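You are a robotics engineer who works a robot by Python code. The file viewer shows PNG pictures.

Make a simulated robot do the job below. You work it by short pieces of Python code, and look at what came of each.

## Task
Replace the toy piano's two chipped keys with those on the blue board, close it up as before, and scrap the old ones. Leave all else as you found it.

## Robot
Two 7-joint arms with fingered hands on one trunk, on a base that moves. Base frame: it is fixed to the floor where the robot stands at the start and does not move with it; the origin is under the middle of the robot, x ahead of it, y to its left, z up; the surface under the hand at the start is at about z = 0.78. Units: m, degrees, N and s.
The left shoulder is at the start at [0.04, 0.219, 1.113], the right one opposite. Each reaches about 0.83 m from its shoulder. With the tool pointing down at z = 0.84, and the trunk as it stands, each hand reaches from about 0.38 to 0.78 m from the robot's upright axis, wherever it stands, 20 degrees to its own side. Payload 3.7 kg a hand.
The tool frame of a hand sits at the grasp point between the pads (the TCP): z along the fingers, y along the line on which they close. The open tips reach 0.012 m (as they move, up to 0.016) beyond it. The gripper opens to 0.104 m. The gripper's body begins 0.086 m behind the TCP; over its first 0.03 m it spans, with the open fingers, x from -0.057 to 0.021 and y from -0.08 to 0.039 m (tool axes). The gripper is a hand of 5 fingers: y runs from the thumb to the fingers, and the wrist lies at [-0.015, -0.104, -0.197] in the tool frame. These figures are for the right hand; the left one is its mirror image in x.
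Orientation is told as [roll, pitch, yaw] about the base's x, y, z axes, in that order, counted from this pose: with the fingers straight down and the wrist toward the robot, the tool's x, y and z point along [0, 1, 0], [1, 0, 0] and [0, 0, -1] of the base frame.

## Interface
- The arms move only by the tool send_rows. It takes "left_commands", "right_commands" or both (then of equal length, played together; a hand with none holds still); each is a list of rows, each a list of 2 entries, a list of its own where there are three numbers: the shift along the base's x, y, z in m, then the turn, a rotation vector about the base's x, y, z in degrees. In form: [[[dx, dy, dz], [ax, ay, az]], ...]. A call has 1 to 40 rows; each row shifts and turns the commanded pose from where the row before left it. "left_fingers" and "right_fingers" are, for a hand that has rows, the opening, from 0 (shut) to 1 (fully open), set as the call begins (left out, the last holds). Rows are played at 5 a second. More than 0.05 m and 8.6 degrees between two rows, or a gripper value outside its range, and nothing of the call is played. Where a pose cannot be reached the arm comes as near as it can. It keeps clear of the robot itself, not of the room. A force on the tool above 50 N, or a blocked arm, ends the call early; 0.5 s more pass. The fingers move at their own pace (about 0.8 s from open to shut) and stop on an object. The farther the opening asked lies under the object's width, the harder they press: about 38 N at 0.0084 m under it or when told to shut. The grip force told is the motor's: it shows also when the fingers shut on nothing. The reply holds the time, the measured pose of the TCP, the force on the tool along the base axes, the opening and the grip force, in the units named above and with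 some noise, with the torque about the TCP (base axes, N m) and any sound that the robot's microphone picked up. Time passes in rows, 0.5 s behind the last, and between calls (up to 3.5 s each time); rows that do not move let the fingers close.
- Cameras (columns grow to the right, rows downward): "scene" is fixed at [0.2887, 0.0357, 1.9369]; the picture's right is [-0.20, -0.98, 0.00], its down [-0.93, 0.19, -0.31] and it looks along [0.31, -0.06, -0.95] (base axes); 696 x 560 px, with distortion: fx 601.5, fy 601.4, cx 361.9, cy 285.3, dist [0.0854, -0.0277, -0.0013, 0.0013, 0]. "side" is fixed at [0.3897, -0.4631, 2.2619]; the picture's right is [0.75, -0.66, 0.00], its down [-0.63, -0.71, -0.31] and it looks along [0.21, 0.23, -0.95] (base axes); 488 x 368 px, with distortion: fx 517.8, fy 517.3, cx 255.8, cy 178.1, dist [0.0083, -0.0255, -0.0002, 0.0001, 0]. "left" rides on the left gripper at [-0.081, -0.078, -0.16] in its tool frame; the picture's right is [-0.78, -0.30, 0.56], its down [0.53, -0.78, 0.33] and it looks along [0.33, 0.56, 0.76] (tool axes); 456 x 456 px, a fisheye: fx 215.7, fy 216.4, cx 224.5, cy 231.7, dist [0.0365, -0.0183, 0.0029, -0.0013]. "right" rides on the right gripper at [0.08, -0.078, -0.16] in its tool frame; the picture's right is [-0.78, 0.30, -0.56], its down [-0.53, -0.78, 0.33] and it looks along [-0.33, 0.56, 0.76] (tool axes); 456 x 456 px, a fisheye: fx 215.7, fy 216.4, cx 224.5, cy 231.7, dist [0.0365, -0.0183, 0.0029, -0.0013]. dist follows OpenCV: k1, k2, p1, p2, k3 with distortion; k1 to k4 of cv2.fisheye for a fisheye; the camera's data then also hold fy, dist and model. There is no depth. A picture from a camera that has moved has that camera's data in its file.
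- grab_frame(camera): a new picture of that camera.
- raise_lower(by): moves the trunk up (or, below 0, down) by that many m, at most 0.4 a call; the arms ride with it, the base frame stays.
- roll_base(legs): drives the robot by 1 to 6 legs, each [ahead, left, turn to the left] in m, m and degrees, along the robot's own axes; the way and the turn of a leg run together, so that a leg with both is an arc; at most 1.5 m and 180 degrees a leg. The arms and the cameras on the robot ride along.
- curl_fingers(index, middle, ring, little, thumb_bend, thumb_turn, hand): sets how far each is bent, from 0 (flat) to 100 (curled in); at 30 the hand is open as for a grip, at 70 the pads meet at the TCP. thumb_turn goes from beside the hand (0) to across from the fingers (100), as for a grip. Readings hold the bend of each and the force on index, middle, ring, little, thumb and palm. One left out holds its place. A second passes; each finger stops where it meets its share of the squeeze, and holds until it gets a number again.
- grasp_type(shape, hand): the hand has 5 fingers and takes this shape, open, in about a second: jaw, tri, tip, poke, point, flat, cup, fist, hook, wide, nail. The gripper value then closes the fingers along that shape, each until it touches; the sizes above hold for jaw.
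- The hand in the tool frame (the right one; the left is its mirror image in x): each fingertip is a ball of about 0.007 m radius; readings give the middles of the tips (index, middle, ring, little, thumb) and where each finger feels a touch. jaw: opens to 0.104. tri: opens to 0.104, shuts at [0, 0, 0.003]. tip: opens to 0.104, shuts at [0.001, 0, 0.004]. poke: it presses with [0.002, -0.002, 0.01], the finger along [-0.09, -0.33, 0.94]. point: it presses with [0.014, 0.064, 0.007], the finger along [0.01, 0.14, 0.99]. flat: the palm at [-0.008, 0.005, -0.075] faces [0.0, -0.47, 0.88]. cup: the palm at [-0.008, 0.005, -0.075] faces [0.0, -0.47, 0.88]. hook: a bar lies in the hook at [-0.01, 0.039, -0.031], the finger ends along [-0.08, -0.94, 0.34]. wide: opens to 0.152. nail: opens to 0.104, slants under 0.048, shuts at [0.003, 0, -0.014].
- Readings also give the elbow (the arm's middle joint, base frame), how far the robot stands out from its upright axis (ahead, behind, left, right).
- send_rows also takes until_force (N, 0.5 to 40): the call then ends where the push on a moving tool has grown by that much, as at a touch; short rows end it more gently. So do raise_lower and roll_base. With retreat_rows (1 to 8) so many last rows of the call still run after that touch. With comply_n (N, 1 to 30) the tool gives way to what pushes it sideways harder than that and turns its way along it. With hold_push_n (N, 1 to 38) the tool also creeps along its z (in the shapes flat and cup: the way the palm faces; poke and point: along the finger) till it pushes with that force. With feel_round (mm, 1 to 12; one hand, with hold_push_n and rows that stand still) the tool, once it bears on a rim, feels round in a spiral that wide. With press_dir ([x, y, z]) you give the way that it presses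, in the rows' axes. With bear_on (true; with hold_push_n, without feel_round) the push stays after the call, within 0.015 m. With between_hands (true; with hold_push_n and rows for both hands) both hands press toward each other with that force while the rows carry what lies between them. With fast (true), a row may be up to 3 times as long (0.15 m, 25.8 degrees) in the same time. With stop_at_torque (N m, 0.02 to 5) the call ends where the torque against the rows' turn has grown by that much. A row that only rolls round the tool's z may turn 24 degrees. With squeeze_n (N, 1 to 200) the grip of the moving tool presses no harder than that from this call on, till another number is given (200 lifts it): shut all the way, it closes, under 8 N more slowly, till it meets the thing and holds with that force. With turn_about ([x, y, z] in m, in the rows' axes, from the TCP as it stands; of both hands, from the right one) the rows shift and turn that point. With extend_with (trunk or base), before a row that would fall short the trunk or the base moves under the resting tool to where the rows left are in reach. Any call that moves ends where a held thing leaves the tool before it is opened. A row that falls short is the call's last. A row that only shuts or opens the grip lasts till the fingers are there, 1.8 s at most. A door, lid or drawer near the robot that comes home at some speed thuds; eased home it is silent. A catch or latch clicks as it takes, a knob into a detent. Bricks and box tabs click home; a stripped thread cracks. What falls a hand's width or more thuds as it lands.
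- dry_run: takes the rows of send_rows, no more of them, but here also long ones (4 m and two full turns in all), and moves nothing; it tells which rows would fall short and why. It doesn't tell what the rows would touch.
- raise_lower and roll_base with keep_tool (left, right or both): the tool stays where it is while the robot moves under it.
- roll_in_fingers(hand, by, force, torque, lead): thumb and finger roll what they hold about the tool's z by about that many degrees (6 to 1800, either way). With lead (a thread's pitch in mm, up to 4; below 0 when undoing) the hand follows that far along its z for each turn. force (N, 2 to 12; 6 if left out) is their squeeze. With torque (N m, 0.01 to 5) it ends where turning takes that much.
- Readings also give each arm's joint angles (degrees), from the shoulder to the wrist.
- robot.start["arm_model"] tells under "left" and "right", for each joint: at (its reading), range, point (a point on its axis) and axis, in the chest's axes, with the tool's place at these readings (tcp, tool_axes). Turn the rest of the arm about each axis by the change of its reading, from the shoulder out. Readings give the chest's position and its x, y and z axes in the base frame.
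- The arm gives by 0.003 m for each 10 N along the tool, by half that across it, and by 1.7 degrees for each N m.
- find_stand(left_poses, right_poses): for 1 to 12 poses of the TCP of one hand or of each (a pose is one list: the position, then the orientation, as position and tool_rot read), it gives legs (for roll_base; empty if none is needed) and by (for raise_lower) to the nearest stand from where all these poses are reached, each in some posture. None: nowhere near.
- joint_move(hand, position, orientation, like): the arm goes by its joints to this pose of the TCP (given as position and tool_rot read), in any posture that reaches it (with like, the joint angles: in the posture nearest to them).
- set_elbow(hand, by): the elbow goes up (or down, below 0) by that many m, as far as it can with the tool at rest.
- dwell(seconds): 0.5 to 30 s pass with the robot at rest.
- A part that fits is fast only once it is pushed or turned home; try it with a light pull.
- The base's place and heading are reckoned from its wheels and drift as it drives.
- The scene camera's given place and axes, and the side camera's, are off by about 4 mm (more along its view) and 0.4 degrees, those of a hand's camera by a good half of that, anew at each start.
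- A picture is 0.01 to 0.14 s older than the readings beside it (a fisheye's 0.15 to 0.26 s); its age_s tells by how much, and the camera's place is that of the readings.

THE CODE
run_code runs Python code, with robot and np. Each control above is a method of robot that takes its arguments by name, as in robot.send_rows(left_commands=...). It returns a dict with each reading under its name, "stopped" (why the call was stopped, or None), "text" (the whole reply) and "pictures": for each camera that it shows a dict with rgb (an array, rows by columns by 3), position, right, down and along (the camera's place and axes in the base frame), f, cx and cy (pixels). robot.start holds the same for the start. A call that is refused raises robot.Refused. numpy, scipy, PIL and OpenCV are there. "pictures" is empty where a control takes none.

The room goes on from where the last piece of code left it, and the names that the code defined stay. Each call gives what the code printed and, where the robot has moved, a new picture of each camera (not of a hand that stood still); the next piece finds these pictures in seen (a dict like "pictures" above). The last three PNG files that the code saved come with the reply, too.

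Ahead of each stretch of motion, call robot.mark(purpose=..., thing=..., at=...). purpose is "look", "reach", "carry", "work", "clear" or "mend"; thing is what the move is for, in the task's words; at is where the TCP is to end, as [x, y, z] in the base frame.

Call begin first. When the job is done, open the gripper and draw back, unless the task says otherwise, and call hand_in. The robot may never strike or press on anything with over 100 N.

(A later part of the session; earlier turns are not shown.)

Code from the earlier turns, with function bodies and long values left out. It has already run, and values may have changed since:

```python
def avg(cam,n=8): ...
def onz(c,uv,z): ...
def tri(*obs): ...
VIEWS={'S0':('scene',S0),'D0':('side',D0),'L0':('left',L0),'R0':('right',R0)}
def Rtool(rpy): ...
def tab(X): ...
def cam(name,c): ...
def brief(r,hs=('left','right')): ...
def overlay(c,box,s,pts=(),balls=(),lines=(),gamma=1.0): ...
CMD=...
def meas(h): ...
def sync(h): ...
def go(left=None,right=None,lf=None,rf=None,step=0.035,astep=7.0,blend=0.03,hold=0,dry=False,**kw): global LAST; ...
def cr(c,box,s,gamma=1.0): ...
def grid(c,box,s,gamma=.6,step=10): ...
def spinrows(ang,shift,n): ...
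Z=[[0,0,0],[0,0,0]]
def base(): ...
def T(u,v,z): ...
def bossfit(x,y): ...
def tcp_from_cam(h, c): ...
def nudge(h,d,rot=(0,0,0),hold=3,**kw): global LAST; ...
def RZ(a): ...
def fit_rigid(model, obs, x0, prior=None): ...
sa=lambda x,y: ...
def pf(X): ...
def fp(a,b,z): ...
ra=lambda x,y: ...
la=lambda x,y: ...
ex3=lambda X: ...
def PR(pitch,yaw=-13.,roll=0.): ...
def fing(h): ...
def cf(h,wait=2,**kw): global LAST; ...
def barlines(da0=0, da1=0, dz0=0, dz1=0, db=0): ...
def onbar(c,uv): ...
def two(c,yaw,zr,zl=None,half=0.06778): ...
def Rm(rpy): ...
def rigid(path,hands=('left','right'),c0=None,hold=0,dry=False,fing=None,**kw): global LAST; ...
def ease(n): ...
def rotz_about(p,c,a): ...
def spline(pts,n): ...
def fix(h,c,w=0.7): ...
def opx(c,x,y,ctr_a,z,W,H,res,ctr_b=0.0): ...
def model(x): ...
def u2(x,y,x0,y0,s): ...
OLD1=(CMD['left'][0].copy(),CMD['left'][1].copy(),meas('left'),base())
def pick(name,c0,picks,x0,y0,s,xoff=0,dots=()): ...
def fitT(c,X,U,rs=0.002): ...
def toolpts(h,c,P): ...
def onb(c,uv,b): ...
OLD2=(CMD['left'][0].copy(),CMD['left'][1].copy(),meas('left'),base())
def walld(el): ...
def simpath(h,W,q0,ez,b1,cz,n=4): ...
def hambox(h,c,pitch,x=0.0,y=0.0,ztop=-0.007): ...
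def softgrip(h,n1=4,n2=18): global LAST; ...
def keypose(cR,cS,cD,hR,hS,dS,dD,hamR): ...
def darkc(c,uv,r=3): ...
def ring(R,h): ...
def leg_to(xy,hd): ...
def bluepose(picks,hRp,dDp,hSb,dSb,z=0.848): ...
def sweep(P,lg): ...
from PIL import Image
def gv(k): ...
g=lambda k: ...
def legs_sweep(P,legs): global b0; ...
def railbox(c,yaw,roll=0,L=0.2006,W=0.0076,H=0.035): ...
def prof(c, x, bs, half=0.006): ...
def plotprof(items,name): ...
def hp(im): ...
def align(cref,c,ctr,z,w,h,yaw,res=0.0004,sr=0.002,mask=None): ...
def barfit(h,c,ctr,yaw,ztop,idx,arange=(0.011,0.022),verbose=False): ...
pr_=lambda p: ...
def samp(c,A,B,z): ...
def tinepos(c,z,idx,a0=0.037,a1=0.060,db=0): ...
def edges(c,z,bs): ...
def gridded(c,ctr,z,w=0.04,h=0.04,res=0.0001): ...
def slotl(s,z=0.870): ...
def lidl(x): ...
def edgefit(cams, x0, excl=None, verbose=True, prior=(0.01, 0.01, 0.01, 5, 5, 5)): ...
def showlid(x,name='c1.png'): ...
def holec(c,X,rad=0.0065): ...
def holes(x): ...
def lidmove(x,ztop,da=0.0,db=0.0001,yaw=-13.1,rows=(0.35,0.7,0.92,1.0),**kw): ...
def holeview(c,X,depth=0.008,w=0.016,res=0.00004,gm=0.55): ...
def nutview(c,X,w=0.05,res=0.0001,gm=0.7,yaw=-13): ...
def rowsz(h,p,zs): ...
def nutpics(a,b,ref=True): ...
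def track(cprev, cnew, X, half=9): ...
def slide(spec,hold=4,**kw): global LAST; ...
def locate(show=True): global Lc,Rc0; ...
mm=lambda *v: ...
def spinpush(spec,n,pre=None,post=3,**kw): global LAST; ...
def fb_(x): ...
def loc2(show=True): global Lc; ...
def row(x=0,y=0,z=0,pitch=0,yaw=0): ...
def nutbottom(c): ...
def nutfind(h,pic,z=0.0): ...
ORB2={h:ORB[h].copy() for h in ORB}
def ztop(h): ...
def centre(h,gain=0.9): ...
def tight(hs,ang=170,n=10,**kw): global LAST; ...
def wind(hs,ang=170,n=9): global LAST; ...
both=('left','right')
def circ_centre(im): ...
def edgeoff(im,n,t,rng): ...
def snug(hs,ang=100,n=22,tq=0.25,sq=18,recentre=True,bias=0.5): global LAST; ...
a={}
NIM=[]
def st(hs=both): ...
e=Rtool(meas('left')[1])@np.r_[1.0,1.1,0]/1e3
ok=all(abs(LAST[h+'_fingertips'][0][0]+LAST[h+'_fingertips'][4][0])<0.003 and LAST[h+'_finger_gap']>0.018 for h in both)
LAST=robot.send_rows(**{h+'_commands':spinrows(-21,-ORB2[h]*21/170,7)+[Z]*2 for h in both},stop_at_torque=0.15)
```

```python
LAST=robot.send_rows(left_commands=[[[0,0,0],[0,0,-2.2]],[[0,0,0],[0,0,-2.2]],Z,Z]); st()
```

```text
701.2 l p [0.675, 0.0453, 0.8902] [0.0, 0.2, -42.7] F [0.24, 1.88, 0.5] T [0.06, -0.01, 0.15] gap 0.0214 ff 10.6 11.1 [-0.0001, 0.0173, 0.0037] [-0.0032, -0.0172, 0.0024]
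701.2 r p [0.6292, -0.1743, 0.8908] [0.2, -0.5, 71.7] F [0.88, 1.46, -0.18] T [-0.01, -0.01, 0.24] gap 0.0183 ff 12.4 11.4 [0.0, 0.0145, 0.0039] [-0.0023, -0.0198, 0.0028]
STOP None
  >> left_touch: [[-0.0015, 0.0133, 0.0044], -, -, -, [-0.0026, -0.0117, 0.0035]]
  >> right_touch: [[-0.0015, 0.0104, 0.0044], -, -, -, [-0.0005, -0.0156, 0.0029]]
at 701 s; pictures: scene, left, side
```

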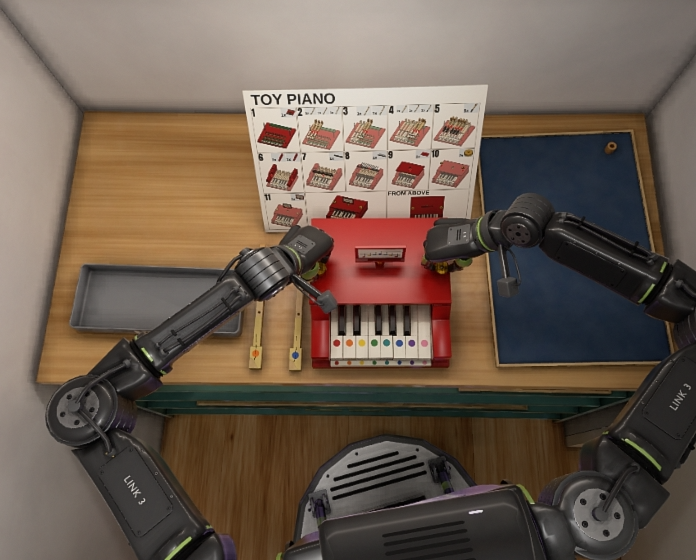

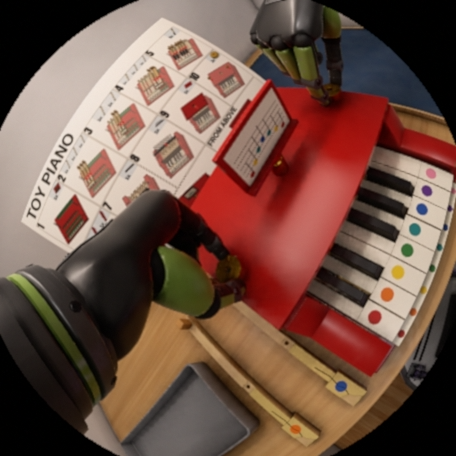

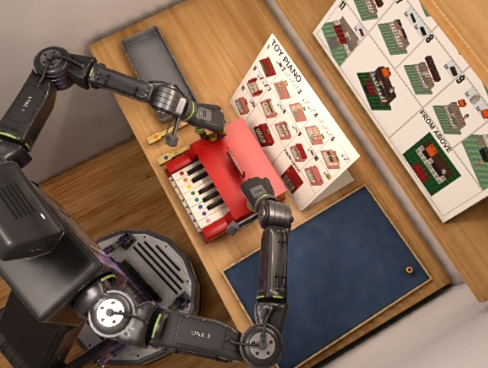

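```python
r=robot.grab_frame(camera='left'); print(list(r.keys())); print(r['text'][:600])
```

```text
['stopped', 'text', 'taken', 'pictures']
taken
at 701 s; pictures: none, as the robot has not moved
```

```python
Ts=[]
for k in range(4):
    LAST=robot.dwell(seconds=0.5); Ts.append([LAST['left_torque'][2],LAST['right_torque'][2],LAST['left_fingertips'][4][0],LAST['left_fingertips'][0][0],LAST['right_fingertips'][4][0],LAST['right_fingertips'][0][0]])
print(np.array(Ts),np.mean(Ts,0)); st()
```

```text
[[ 0.16    0.22   -0.0023 -0.0001 -0.0023  0.    ]
 [ 0.19    0.24   -0.0023 -0.0004 -0.0023  0.    ]
 [ 0.19    0.24   -0.0014 -0.0004 -0.0023  0.    ]
 [ 0.19    0.24   -0.0014 -0.0004 -0.0023  0.    ]] [ 0.1825  0.235  -0.0019 -0.0003 -0.0023  0.    ]
703.2 l p [0.6745, 0.0449, 0.8903] [0.0, 0.2, -42.7] F [-1.07, 0.78, -0.26] T [0.03, -0.03, 0.19] gap 0.02 ff 10.3 11.9 [-0.0004, 0.0183, 0.0041] [-0.0014, -0.0173, 0.0033]
703.2 r p [0.6291, -0.1744, 0.8908] [0.2, -0.5, 71.7] F [1.85, 0.91, 0.23] T [-0.03, 0.02, 0.24] gap 0.0183 ff 12.5 11.0 [0.0, 0.0145, 0.0039] [-0.0023, -0.0198, 0.0028]
STOP None
  >> left_touch: [[-0.0013, 0.0133, 0.0036], -, -, -, [0.0003, -0.0124, 0.0029]]
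  >> right_touch: [[-0.0015, 0.0123, 0.0036], -, -, -, [-0.0004, -0.0137, 0.0027]]
at 703 s; pictures: scene, side
```

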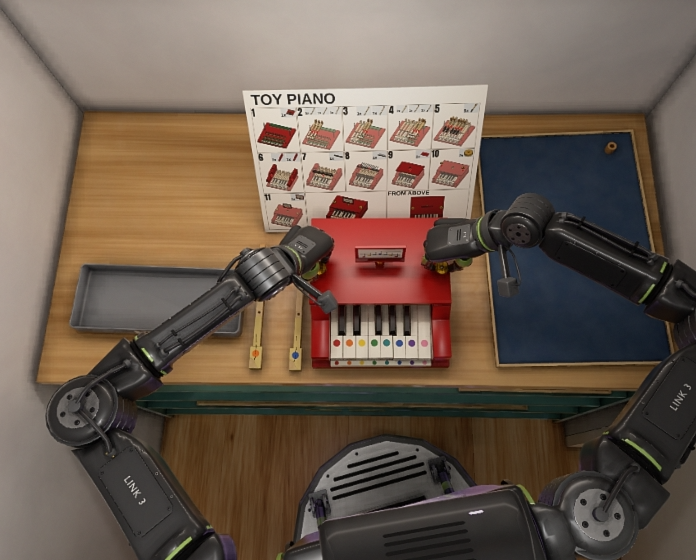

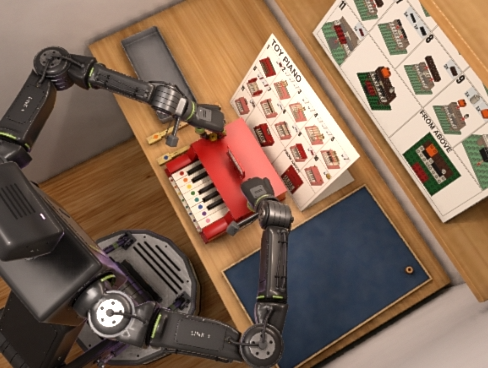

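```python
Sc=avg('scene',6); Dc=avg('side',6); Lc=avg('left',6); Rc0=avg('right',4)
Image.fromarray(grid(Sc,(60,235,330,385),5,gamma=.8,step=20)).save('c1.png')
Image.fromarray(grid(Lc,(100,280,380,456),5,gamma=.7,step=20)).save('c2.png')
Image.fromarray(grid(Dc,(110,15,250,185),6,gamma=.8,step=20)).save('c3.png')
```

```text
at 703 s; pictures: c1.png, c2.png, c3.png
```

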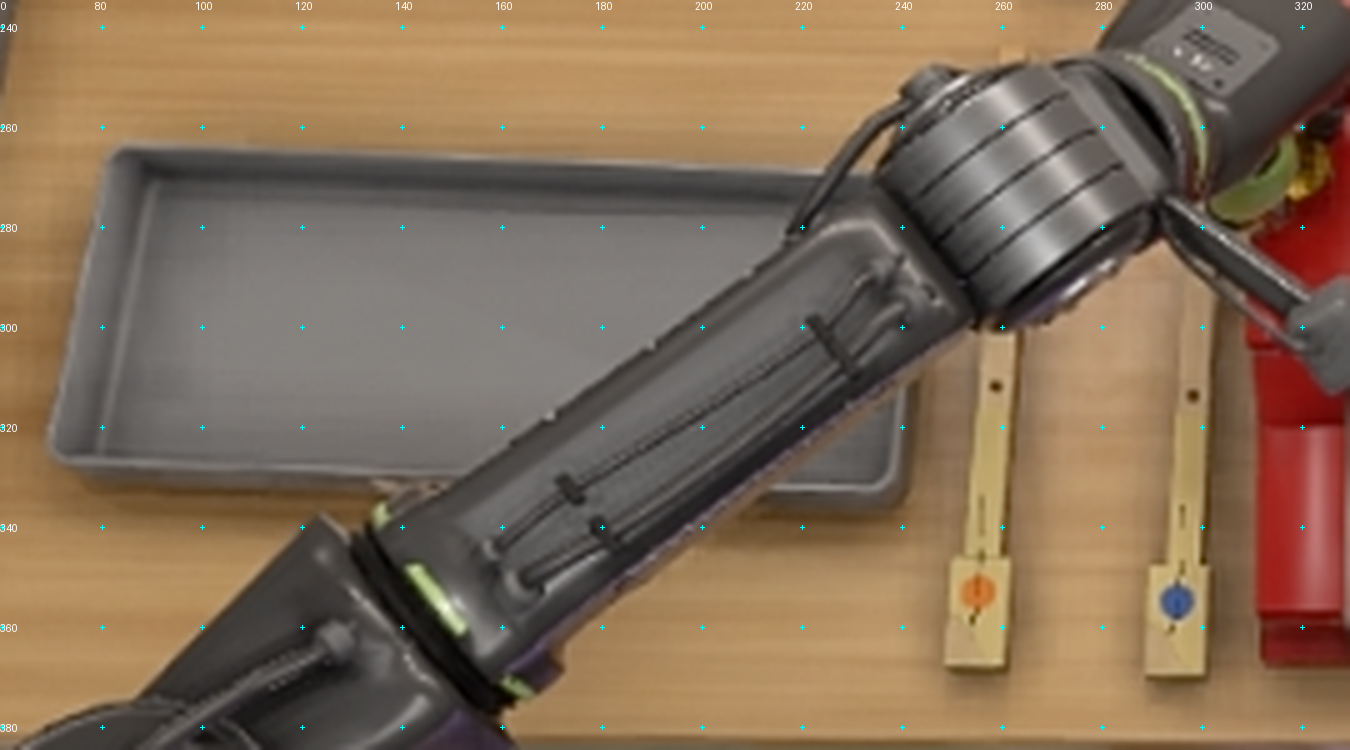

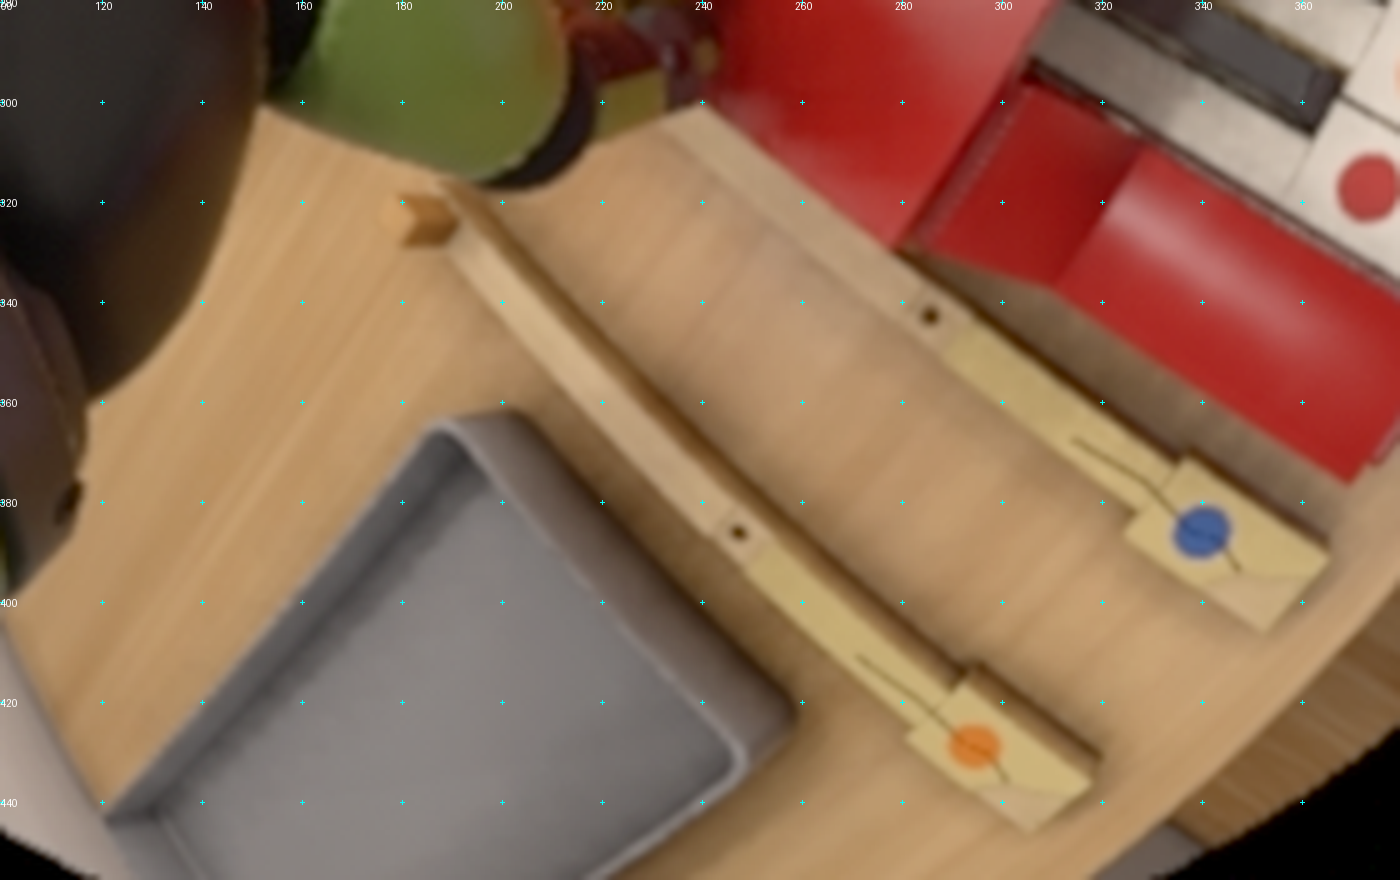

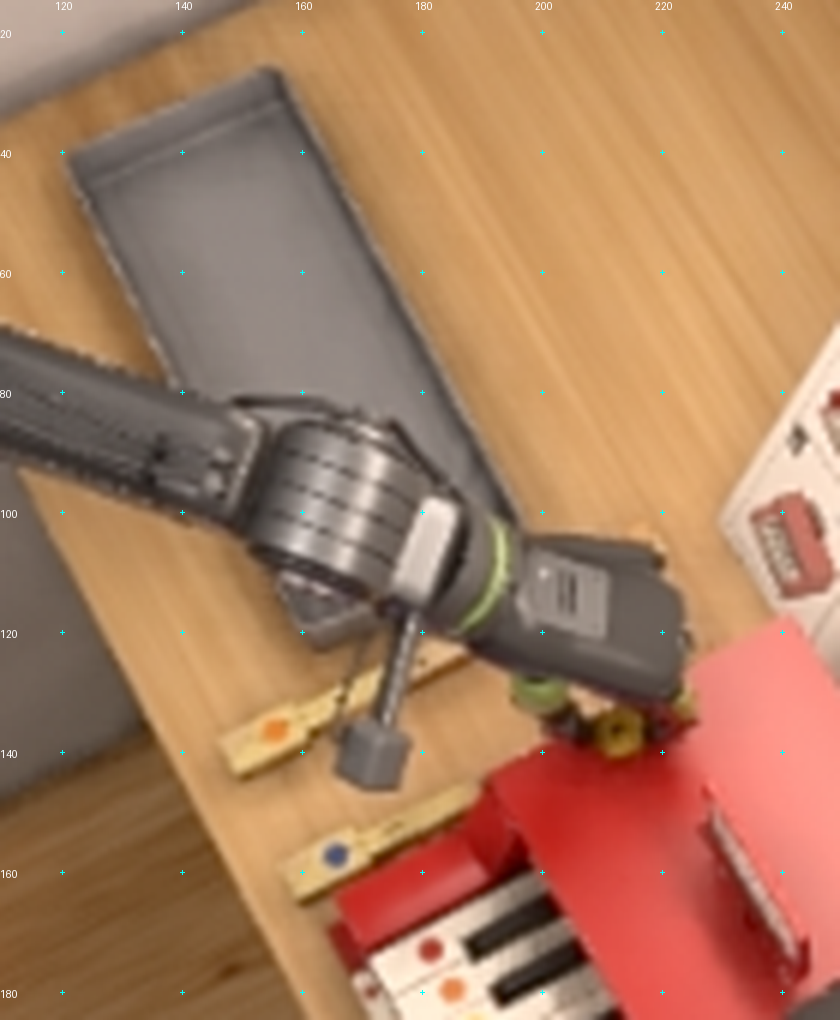

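```python
cS=cam('scene',Sc); cD=cam('side',Dc); cL=cam('left',Lc)
K={}
for n,obs in {'odot':[(cS,(255,353)),(cL,(294.3,428.8)),(cD,(155.3,136.3))],'ohole':[(cS,(258.6,311.8)),(cL,(247.4,386.1))],'bdot':[(cS,(294.8,354.8)),(cL,(339.8,386)),(cD,(165.5,157.2))],'bhole':[(cS,(298,313.7)),(cL,(285.6,342.8))],'oham':[(cL,(178.5,323)),(cD,(217,104))]}.items():
    X,e=tri(*obs); K[n]=X; print(n,np.round(tab(X),4),e)
for k in 'ob':
    d=K[k+'hole']-K[k+'dot']; print(k,'yaw',np.degrees(np.arctan2(d[1],d[0])))
print('oham on z',tab(onz(cL,(178.5,323),0.818)), 'OLD',tab(OLD1[2][0]),tab(OLD2[2][0]))
print('floor corners',[np.round(tab(onz(cS,p,0.784)),3) for p in((90,271),(80,326))],'rim',[np.round(tab(onz(cS,p,0.812)),3) for p in((83,264),(69,326),(238,333))], np.round(tab(onz(cL,(188,364.5),0.812)),3),np.round(tab(onz(cL,(248,432),0.812)),3))
print(LAST['text'])
```

```text
odot [0.5079 0.313  0.7958] [array([-0. ,  0.1]), array([-0.1,  0.1]), array([0.3, 0.1])]
ohole [0.5903 0.3125 0.7932] [array([-0. , -0.1]), array([0., 0.])]
bdot [0.5052 0.2366 0.7963] [array([0.2, 0.2]), array([-0.2,  0.2]), array([0.2, 0.1])]
bhole [0.5881 0.2358 0.7899] [array([0., 0.]), array([-0., -0.])]
oham [0.719  0.3102 0.8173] [array([ 0.1, -0.1]), array([-0.3, -0.3])]
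o yaw -12.735501443845749
b yaw -12.928869749449374
oham on z [0.7185 0.3099 0.818 ] OLD [0.717  0.3103 0.8127] [0.7168 0.2366 0.8119]
floor corners [array([0.673, 0.654, 0.784]), array([0.56 , 0.655, 0.784])] rim [array([0.677, 0.656, 0.812]), array([0.553, 0.662, 0.812]), array([0.543, 0.345, 0.812])] [0.669 0.348 0.812] [0.545 0.35  0.812]
clock: 703.2
left_position: [0.6745, 0.0449, 0.8903]
left_tool_rot: [0.0, 0.2, -42.7]
left_contact_force: [-1.4, 1.2, 0.2]
left_mean force: [-1.07, 0.78, -0.26]
left_torque: [0.03, -0.03, 0.19]
left_finger_gap: 0.02
left_gripper_force: 9.9
left_shape: tip
left_bend: [62.0, 100.0, 100.0, 100.0, 64.0, 100.0]
left_finger forces: [10.3, 0.0, 0.0, 0.0, 11.9, 0.1]
left_fingertips: [[-0.0004, 0.0183, 0.0041], [0.0078, -0.0017, -0.0584], [0.0251, -0.0044, -0.0661], [0.0375, -0.0059, -0.0709], [-0.0014, -0.0173, 0.0033]]
left_touch: [[-0.0013, 0.0133, 0.0036], -, -, -, [0.0003, -0.0124, 0.0029]]
left_joint angles: [85.2, 30.0, -89.9, 95.2, 71.3, -53.6, 24.4]
left_elbow: [0.4516, 0.3762, 1.1009]
right_position: [0.6291, -0.1744, 0.8908]
right_tool_rot: [0.2, -0.5, 71.7]
right_contact_force: [1.4, 1.2, -0.7]
right_mean force: [1.85, 0.91, 0.23]
right_torque: [-0.03, 0.02, 0.24]
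right_finger_gap: 0.0183
right_gripper_force: 10.0
right_shape: tip
right_bend: [63.0, 100.0, 100.0, 100.0, 62.0, 100.0]
right_finger forces: [12.5, 0.1, 0.1, 0.0, 11.0, 0.1]
right_fingertips: [[0.0, 0.0145, 0.0039], [-0.0077, -0.0022, -0.0587], [-0.0251, -0.0046, -0.0662], [-0.0367, -0.0062, -0.0691], [-0.0023, -0.0198, 0.0028]]
right_touch: [[-0.0015, 0.0123, 0.0036], -, -, -, [-0.0004, -0.0137, 0.0027]]
right_joint angles: [86.3, 60.2, -91.8, 102.3, 107.1, -52.7, -33.7]
right_elbow: [0.3889, -0.4718, 1.1132]
trunk travel left (down, up): [-0.362, 0.11]
robot x, y, heading: [0.1473, -0.0042, 3.0]
stands out: [0.589, 0.367, 0.422, 0.552]
chest position: [0.1508, -0.0031, 1.124]
chest axes: [[0.9985, 0.0548, -0.0024], [-0.0548, 0.9985, 0.0006], [0.0025, -0.0004, 1.0]]
at 703 s; pictures: none, as the robot has not moved
```

```python
qL=np.array(LAST['left_joint angles']); qR=np.array(LAST['right_joint angles'])
W=[(meas('left')[0],meas('left')[1]),(meas('left')[0]+[0,0,0.04],[0,0,-42]),(T(0.7187,0.3101,0.87),[0,4.4,-12.7]),(T(0.7187,0.3101,0.811),[0,4.4,-12.7]),(T(0.7187,0.3101,0.875),[0,4.4,-12.7]),(T(0.638,0.385,0.875),[0,4.4,-101]),(T(0.638,0.385,0.815),[0,4.4,-101]),(T(0.638,0.385,0.875),[0,4.4,-101]),(T(0.7168,0.235,0.875),[0,4.4,-13]),(T(0.7168,0.235,0.811),[0,4.4,-13]),(T(0.7168,0.235,0.875),[0,4.4,-13]),(T(0.587,0.385,0.875),[0,4.4,-101]),(T(0.587,0.385,0.815),[0,4.4,-101])]
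simpath('left',W,qL,1.09,base(),1.12,n=2)
print('right')
W=[(meas('right')[0],meas('right')[1]),(meas('right')[0]+[0,0,0.045],[0,0,70]),(T(0.56,-0.12,0.97),[0,0,25])]
simpath('right',W,qR,1.10,base(),1.12,n=3)
W=[(meas('right')[0],meas('right')[1]),(meas('right')[0]+[0,0,0.045],[0,0,70]),(T(0.60,-0.14,0.96),[0,0,50])]
simpath('right',W,qR,1.10,base(),1.12,n=3)
for h in both: sync(h)
go(left=[(meas('left')[0]+[0,0,0.04],[0,0,-42]),(T(0.7187,0.3101,0.87),[0,4.4,-12.7]),(T(0.7187,0.3101,0.811),[0,4.4,-12.7]),(T(0.7187,0.3101,0.875),[0,4.4,-12.7]),(T(0.638,0.385,0.875),[0,4.4,-101]),(T(0.638,0.385,0.815),[0,4.4,-101])],dry=True,astep=8.5,step=0.045)
```

```text
[0.649 0.189 0.91 ] [  0.   0. -42.] 0.0 [ 83.  30. -83.  95.  71. -59.  23.] [0.36  0.462 1.09 ] wall 0.963
   [0.649 0.189 0.93 ] [  0.   0. -42.] 0.0 [ 83.  30. -79.  96.  72. -63.  22.] [0.361 0.461 1.09 ] wall 0.962
   [0.684 0.249 0.9  ] [  0.   2. -27.] 0.0 [ 83.  31. -84.  87.  68. -61.  29.] [0.359 0.464 1.09 ] wall 0.965
   [0.719 0.31  0.87 ] [  0.   4. -13.] 0.0 [ 84.  29. -88.  74.  67. -60.  35.] [0.367 0.455 1.09 ] wall 0.955
   [0.719 0.31  0.84 ] [  0.   4. -13.] 0.0 [ 84.  28. -95.  73.  68. -54.  37.] [0.369 0.452 1.09 ] wall 0.952
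   [0.719 0.31  0.811] [  0.   4. -13.] 0.0 [  85.   27. -102.   71.   70.  -48.   39.] [0.373 0.447 1.09 ] wall 0.947
   [0.719 0.31  0.843] [  0.   4. -13.] 0.0 [ 84.  28. -94.  73.  68. -54.  37.] [0.369 0.452 1.09 ] wall 0.952
   [0.719 0.31  0.875] [  0.   4. -13.] 0.0 [ 84.  29. -87.  74.  67. -61.  35.] [0.366 0.455 1.09 ] wall 0.955
   [0.678 0.348 0.875] [  0.   4. -57.] 0.0 [ 83.  36. -86.  68. 102. -60. -33.] [0.339 0.483 1.09 ] wall 0.985
   [0.638 0.385 0.875] [   0.    4. -101.] 0.0 [ 83.  31. -84.  49. 116. -87. -88.] [0.358 0.465 1.09 ] wall 0.966
   [0.638 0.385 0.845] [   0.    4. -101.] 0.0 [ 84.  30. -93.  47. 123. -82. -92.] [0.36  0.462 1.09 ] wall 0.963
   [0.638 0.385 0.815] [   0.    4. -101.] 0.0 [  85.   29. -104.   45.  132.  -77.  -97.] [0.366 0.455 1.09 ] wall 0.955
   [0.638 0.385 0.845] [   0.    4. -101.] 0.0 [ 84.  30. -93.  47. 123. -82. -92.] [0.36  0.462 1.09 ] wall 0.963
   [0.638 0.385 0.875] [   0.    4. -101.] 0.0 [ 83.  31. -84.  49. 116. -87. -88.] [0.358 0.465 1.09 ] wall 0.966
   [0.677 0.31  0.875] [  0.   4. -57.] 0.0 [ 83.  34. -86.  72.  99. -58. -26.] [0.346 0.476 1.09 ] wall 0.977
   [0.717 0.235 0.875] [  0.   4. -13.] 0.0 [ 84.  21. -88.  77.  62. -64.  45.] [0.39  0.423 1.09 ] wall 0.923
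   [0.717 0.235 0.843] [  0.   4. -13.] 0.0 [ 84.  21. -95.  75.  63. -58.  47.] [0.392 0.42  1.09 ] wall 0.920
   [0.717 0.235 0.811] [  0.   4. -13.] 0.0 [  85.   20. -102.   74.   64.  -52.   50.] [0.396 0.414 1.09 ] wall 0.914
   [0.717 0.235 0.843] [  0.   4. -13.] 0.0 [ 84.  21. -95.  75.  63. -58.  47.] [0.392 0.42  1.09 ] wall 0.920
   [0.717 0.235 0.875] [  0.   4. -13.] 0.0 [ 84.  21. -88.  77.  62. -64.  45.] [0.39  0.423 1.09 ] wall 0.923
   [0.652 0.31  0.875] [  0.   4. -57.] 0.0 [ 83.  39. -86.  80.  96. -58. -22.] [0.327 0.493 1.09 ] wall 0.995
   [0.587 0.385 0.875] [   0.    4. -101.] 0.0 [ 82.  43. -85.  69. 117. -82. -81.] [0.308 0.508 1.09 ] wall 1.012
   [0.587 0.385 0.845] [   0.    4. -101.] 0.0 [ 83.  42. -92.  68. 120. -77. -84.] [0.311 0.506 1.09 ] wall 1.010
   [0.587 0.385 0.815] [   0.    4. -101.] 0.0 [ 84.  41. -99.  66. 125. -72. -88.] [0.316 0.502 1.09 ] wall 1.005
right
   [ 0.652 -0.035  0.906] [ 0. -0. 71.] 0.0 [ 82.  59. -84. 102. 104. -58. -31.] [ 0.483 -0.38   1.1  ] wall 0.120
   [ 0.652 -0.035  0.921] [ 0. -0. 71.] 0.0 [ 82.  59. -80. 103. 104. -60. -29.] [ 0.483 -0.379  1.1  ] wall 0.121
   [ 0.652 -0.035  0.936] [ 0.  0. 70.] 0.0 [ 82.  59. -77. 103. 103. -63. -27.] [ 0.484 -0.379  1.1  ] wall 0.121
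   [ 0.621 -0.063  0.947] [ 0.  0. 55.] 0.0 [ 78.  68. -71. 117.  92. -62.  -5.] [ 0.447 -0.415  1.1  ] wall 0.085
   [ 0.591 -0.092  0.959] [ 0.  0. 40.] 0.0 [ 71.  76. -61. 129.  83. -65.  17.] [ 0.411 -0.442  1.1  ] wall 0.058
   [ 0.56 -0.12  0.97] [ 0.  0. 25.] 0.0 [ 54.  82. -40. 140.  77. -72.  35.] [ 0.378 -0.46   1.1  ] wall 0.043
   [ 0.652 -0.035  0.906] [ 0. -0. 71.] 0.0 [ 82.  59. -84. 102. 104. -58. -31.] [ 0.483 -0.38   1.1  ] wall 0.120
   [ 0.652 -0.035  0.921] [ 0. -0. 71.] 0.0 [ 82.  59. -80. 103. 104. -60. -29.] [ 0.483 -0.379  1.1  ] wall 0.121
   [ 0.652 -0.035  0.936] [ 0.  0. 70.] 0.0 [ 82.  59. -77. 103. 103. -63. -27.] [ 0.484 -0.379  1.1  ] wall 0.121
   [ 0.635 -0.07   0.944] [ 0.  0. 63.] 0.0 [ 79.  67. -73. 110. 100. -63. -20.] [ 0.453 -0.41   1.1  ] wall 0.090
   [ 0.617 -0.105  0.952] [ 0.  0. 57.] 0.0 [ 73.  75. -65. 117.  98. -64. -14.] [ 0.418 -0.438  1.1  ] wall 0.062
   [ 0.6  -0.14  0.96] [ 0.  0. 50.] 0.0 [ 56.  82. -46. 122.  97. -65.  -9.] [ 0.379 -0.459  1.1  ] wall 0.044
19 rows every row is in reach
left fingertips at the last pose, as now bent (base frame): [[0.703, 0.222, 0.81], [0.714, 0.236, 0.874], [0.731, 0.234, 0.882], [0.743, 0.233, 0.887], [0.709, 0.257, 0.814]]
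at 703 s; pictures: scene, side
```

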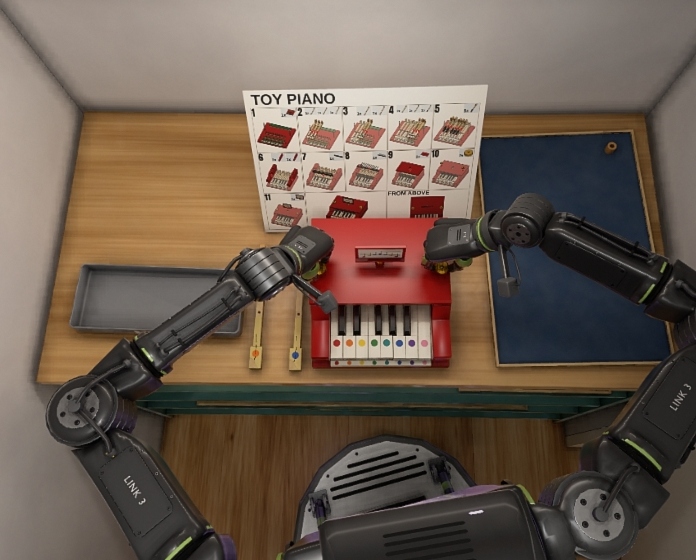

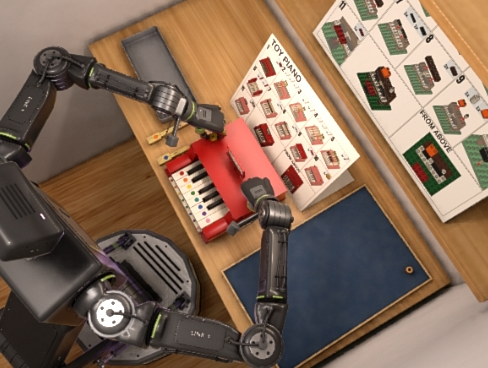

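```python
robot.mark(purpose='clear',thing='the two lid nuts',at=(meas('left')[0]+[0,0,0.025]).tolist())
LAST=robot.send_rows(left_commands=[Z,Z,mm(0,0,8),mm(0,0,14)],right_commands=[Z,Z,mm(0,0,8),mm(0,0,14)],left_fingers=0.37,right_fingers=0.37); st()
for h in both: CMD[h][0]=CMD[h][0]+[0,0,0.022]
if LAST['stopped'] is None and LAST['left_finger_gap']>0.033:
    HO=T(0.7187,0.3101,0.8105); oO=[0,4.4,-12.7]
    robot.mark(purpose='reach',thing='old chipped orange key',at=HO.tolist())
    pR=CMD['right'][0].copy()
    go(left=[(T(0.665,0.215,0.925),[0,1,-36]),(T(0.712,0.30,0.90),[0,4,-16]),(HO+[0,0,0.03],oO)],right=[(pR+[0.008,0,0.075],[0,0,71])],lf=0.25,step=0.03,hold=3)
    Lc=avg('left',5); VIEWS['L70']=('left',Lc); cL=cam('left',Lc); print(tcp_from_cam('left',cL),HO)
    def hamlines(H,yaw):
        R=RZ(yaw); top=[H+R@np.array([sx*0.006,sy*0.0055,0.007]) for sx,sy in((-1,-1),(1,-1),(1,1),(-1,1))]; bot=[t-[0,0,0.022] for t in top]
        return [(top[i],top[(i+1)%4]) for i in range(4)]+[(top[i],bot[i]) for i in (0,1,3)]
    Image.fromarray(overlay(cL,(200,235,280,310),11,lines=hamlines(HO,-12.7),gamma=0.7)).save('c1.png')
```

```text
705.3 l p [0.675, 0.0443, 0.9141] [0.0, 0.2, -42.9] F [0.9, 1.5, -0.3] T [-0.05, 0.01, 0.03] gap 0.04 ff 0.0 0.0 [-0.0001, 0.0264, 0.0036] [-0.0001, -0.0282, 0.0014]
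705.3 r p [0.6266, -0.1763, 0.9125] [0.3, -0.5, 71.3] F [-1.0, -0.4, -0.5] T [0.0, 0.0, 0.02] gap 0.0395 ff 0.0 0.0 [-0.0003, 0.0262, 0.0042] [-0.001, -0.0277, 0.002]
STOP None
t 707.5 stopped: None
  left [0.769, 0.1483, 0.8405] [0.0, 4.3, -13.1] F [0.1, 0.4, -0.2] T [0.02, -0.01, 0.0] gap 0.0266 grip 0.0 ff [0.0, 0.0, 0.0, 0.0, 0.0, 0.0]
    q [81.7, 28.0, -90.7, 73.1, 65.4, -55.6, 36.3] elbow(tab) [0.366 0.456 1.081] chest z 1.1226
  right [0.6373, -0.177, 0.9873] [0.3, 0.0, 70.9] F [-0.1, 0.2, 0.8] T [0.01, -0.01, -0.01] gap 0.0395 grip 0.0 ff [0.0, 0.0, 0.0, 0.0, 0.0, 0.0]
    q [94.7, 58.6, -84.7, 99.9, 111.0, -65.6, -28.3] elbow(tab) [ 0.489 -0.374  1.139] chest z 1.1226
  >> left_mean force: [0.04, -0.46, 0.05]
  >> right_mean force: [0.23, -0.29, 0.04]
  >> left joints allow a turn about the tool's z of: [60.0, -90.0]
  >> right joints allow a turn about the tool's z of: [210.0, -140.0]
    left meas-cmd mm [ 0.5 -0.2  0. ] [ 0.  -0.1 -0.4]
    right meas-cmd mm [ 0.2 -2.6 -0.5] [ 0.3  0.  -0.1]
(array([0.7697, 0.148 , 0.8389]), array([ -0.0809,   4.2838, -12.9952])) [0.7685 0.1485 0.8105]
at 708 s; pictures: scene, right, left, side, c1.png
```

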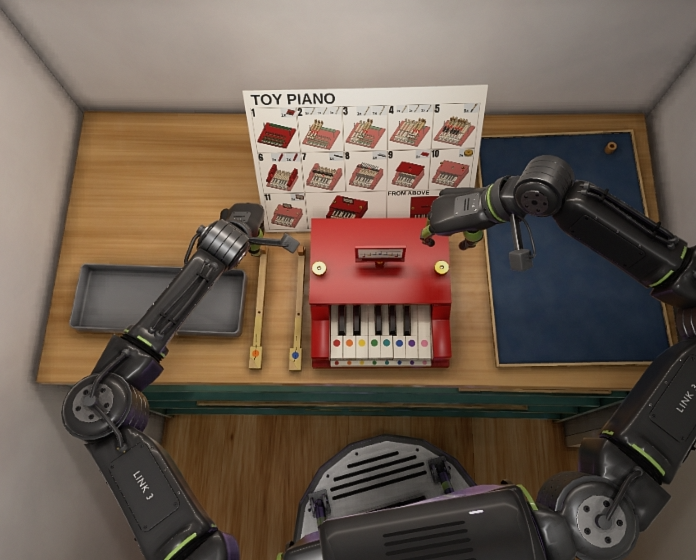

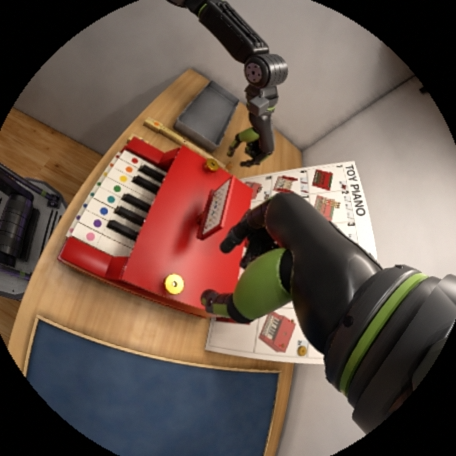

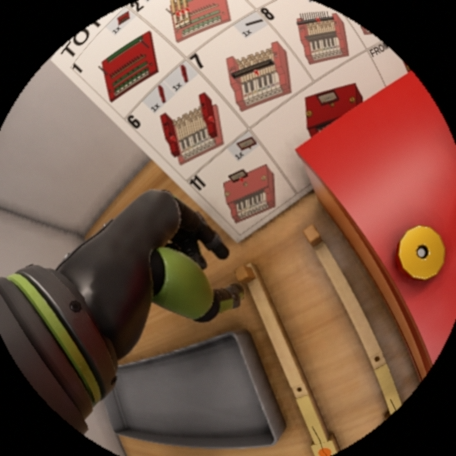

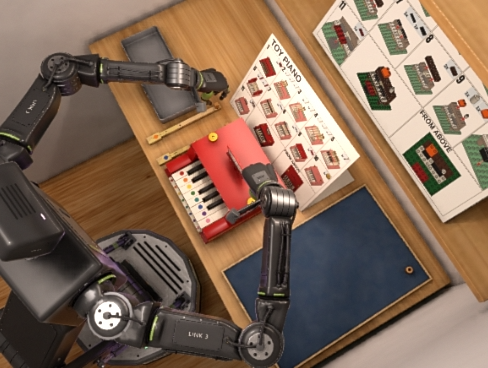

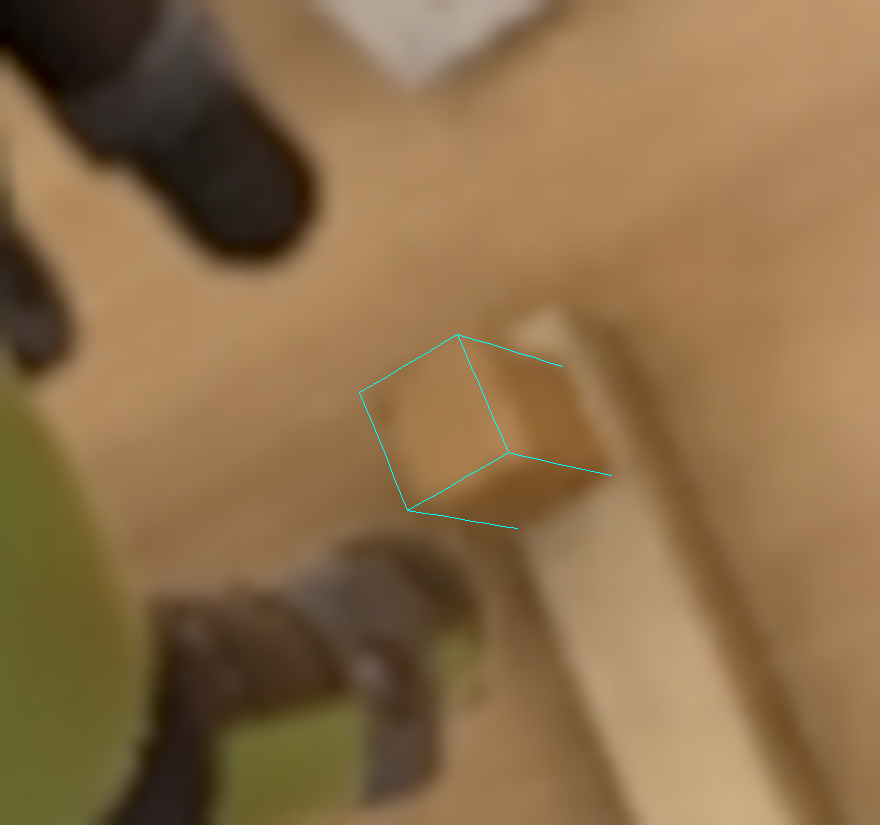

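```python
Sb=avg('scene',6); Db=avg('side',5); VIEWS['S9']=('scene',Sb)
Image.fromarray(np.hstack([grid(Lc,(290,210,340,260),12,gamma=.7,step=10),grid(Sb,(285,235,325,275),15,gamma=.7,step=10)])).save('c2.png')
go(left=[(HO+[-0.0012,-0.0002,0.0003],oO)],step=0.012,hold=3)
c1_=avg('left',6); c=cam('left',c1_); print(tcp_from_cam('left',c))
Image.fromarray(np.hstack([overlay(c,(195,235,265,305),11,lines=hambox('left',c,4.4),gamma=0.65),cr(gv('L27'),(195,235,265,305),11,0.65)])).save('c1.png')
```

```text
t 709.0 stopped: None
  left [0.7675, 0.1483, 0.8127] [0.0, 4.3, -13.1] F [-0.9, 0.3, 0.8] T [0.02, -0.02, 0.0] gap 0.0266 grip 0.1 ff [0.0, 0.0, 0.0, 0.0, 0.1, 0.1]
    q [79.9, 27.7, -91.2, 72.6, 63.8, -53.9, 37.0] elbow(tab) [0.366 0.451 1.064] chest z 1.1134
  >> left_mean force: [0.03, -0.58, 0.12]
  >> right_mean force: [-0.17, -0.26, -0.07]
  >> left joints allow a turn about the tool's z of: [60.0, -90.0]
    left meas-cmd mm [ 0.2 -0.   1.9] [ 0.  -0.1 -0.4]
(array([0.769 , 0.1474, 0.8109]), array([ -0.0662,   4.2921, -13.0825]))
at 709 s; pictures: scene, left, side, c2.png, c1.png
```

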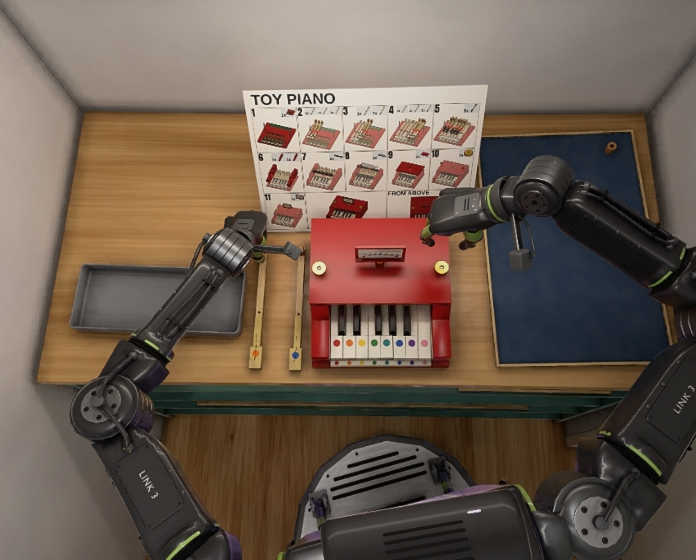

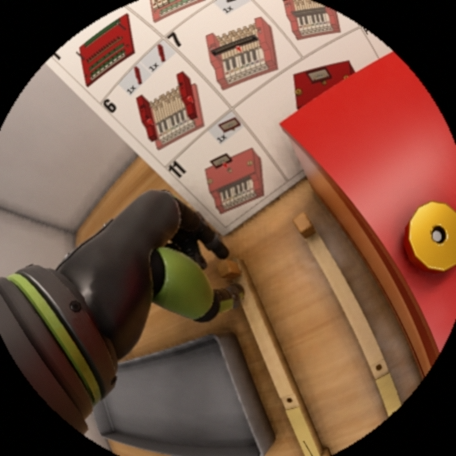

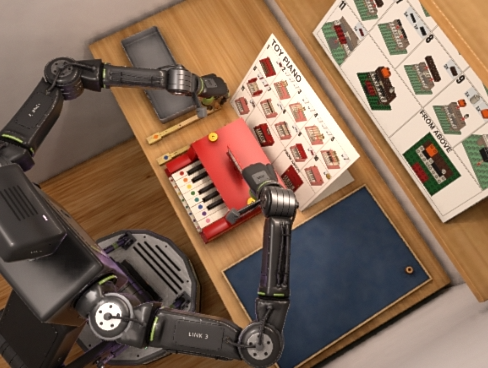

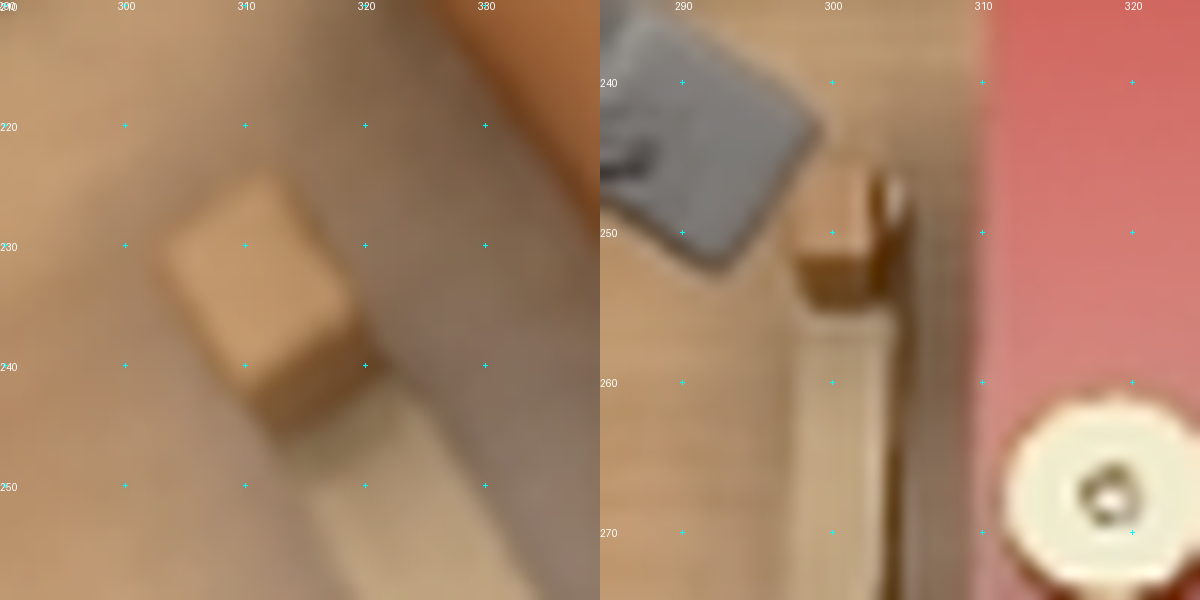

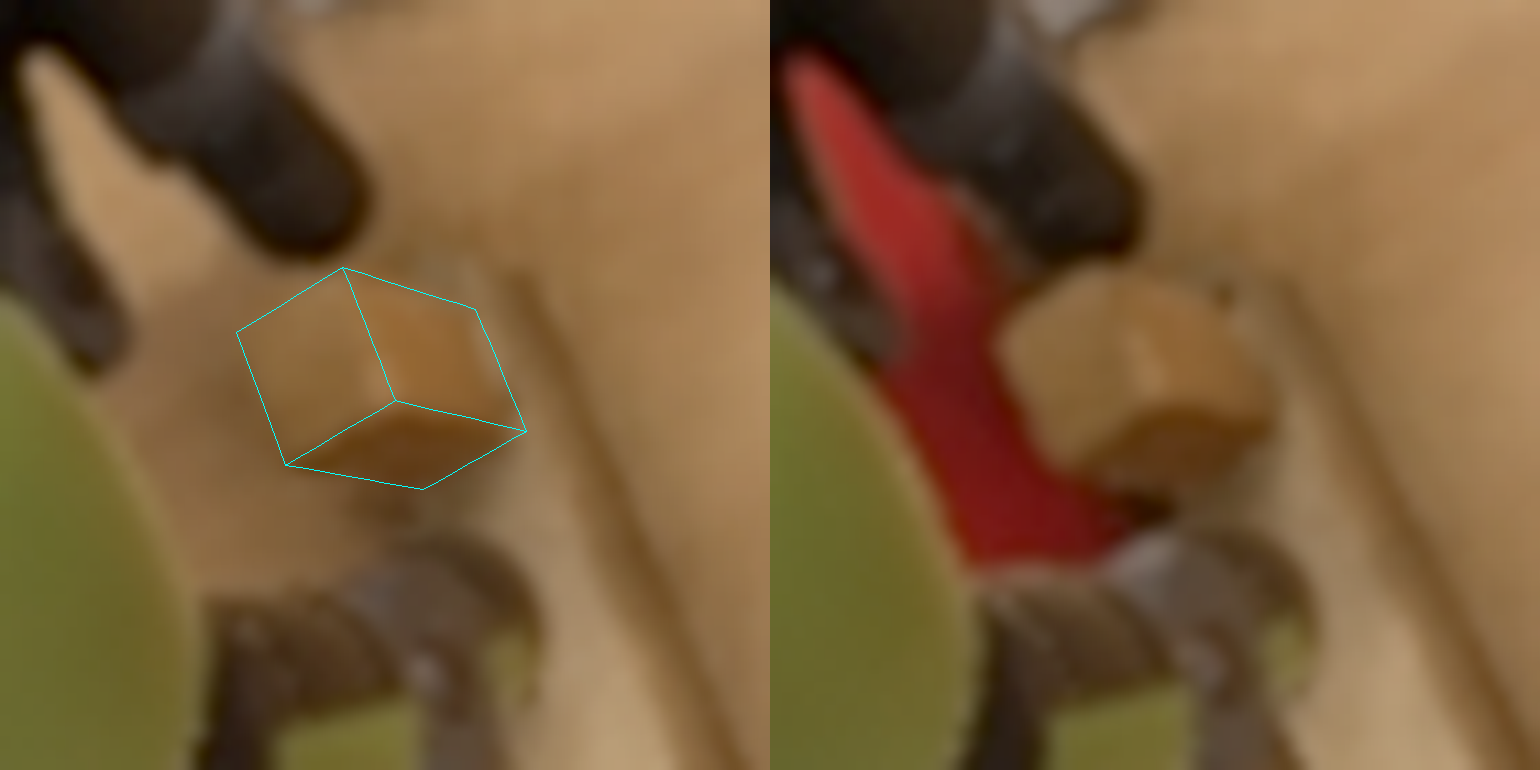

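```python
ok=softgrip('left')
if ok:
    TR1=T(0.636,0.388,0.8145)
    robot.mark(purpose='carry',thing='old chipped orange key',at=TR1.tolist())
    p=CMD['left'][0].copy(); o=CMD['left'][1].copy()
    r=go(left=[(p+[0,0,0.02],o),(p+[0,0,0.06],o)],step=0.011,hold=2)
    print(np.array(LAST['left_fingertips'])[[0,4]])
c2_=avg('left',5); S2_=avg('scene',4); D2_=avg('side',4)
Image.fromarray(np.hstack([cr(c1_,(190,236,340,456),3.5),cr(c2_,(190,236,340,456),3.5)])).save('c1.png')
Image.fromarray(np.hstack([grid(S2_,(225,290,285,385),8,gamma=.8,step=10),grid(D2_,(125,90,185,185),8,gamma=.8,step=10)])).save('c2.png')
```

```text
t 711.2 stopped: None
  left [0.7674, 0.1484, 0.8127] [0.0, 4.3, -13.1] F [1.1, -0.6, 0.2] T [0.03, -0.01, -0.02] gap 0.0103 grip 4.3 ff [4.2, 0.1, 0.0, 0.1, 4.4, 0.1]
    q [79.9, 27.7, -91.2, 72.7, 63.8, -53.9, 37.0] elbow(tab) [0.366 0.451 1.064] chest z 1.1134
  >> left_mean force: [0.11, -0.03, 0.3]
  >> left_touch: [[-0.0012, 0.0067, 0.0052], -, -, -, [0.0004, -0.0081, 0.002]]
  >> right_mean force: [-0.2, -0.04, 0.01]
  >> left joints allow a turn about the tool's z of: [60.0, -90.0]
[[-0.0013, 0.0124, 0.0042], [0.0, -0.0134, 0.0029]]
t 712.1 stopped: None
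  left [0.7675, 0.1483, 0.8129] [0.0, 4.3, -13.1] F [0.4, 0.1, 0.3] T [-0.01, -0.07, 0.05] gap 0.008 grip 18.1 ff [16.7, 0.0, 0.0, 0.0, 16.8, 0.1]
    q [79.9, 27.7, -91.2, 72.7, 63.7, -53.8, 37.1] elbow(tab) [0.366 0.451 1.064] chest z 1.1134
  >> left_mean force: [-0.24, 0.1, -0.04]
  >> left_touch: [[-0.0034, 0.0065, 0.0039], -, -, -, [-0.0006, -0.0063, 0.0019]]
  >> right_mean force: [0.28, 0.12, 0.09]
  >> left joints allow a turn about the tool's z of: [60.0, -90.0]
[[-0.0038, 0.0108, 0.0044], [0.0004, -0.0123, 0.0033]]
at 712 s; pictures: scene, left, side, c1.png, c2.png
```

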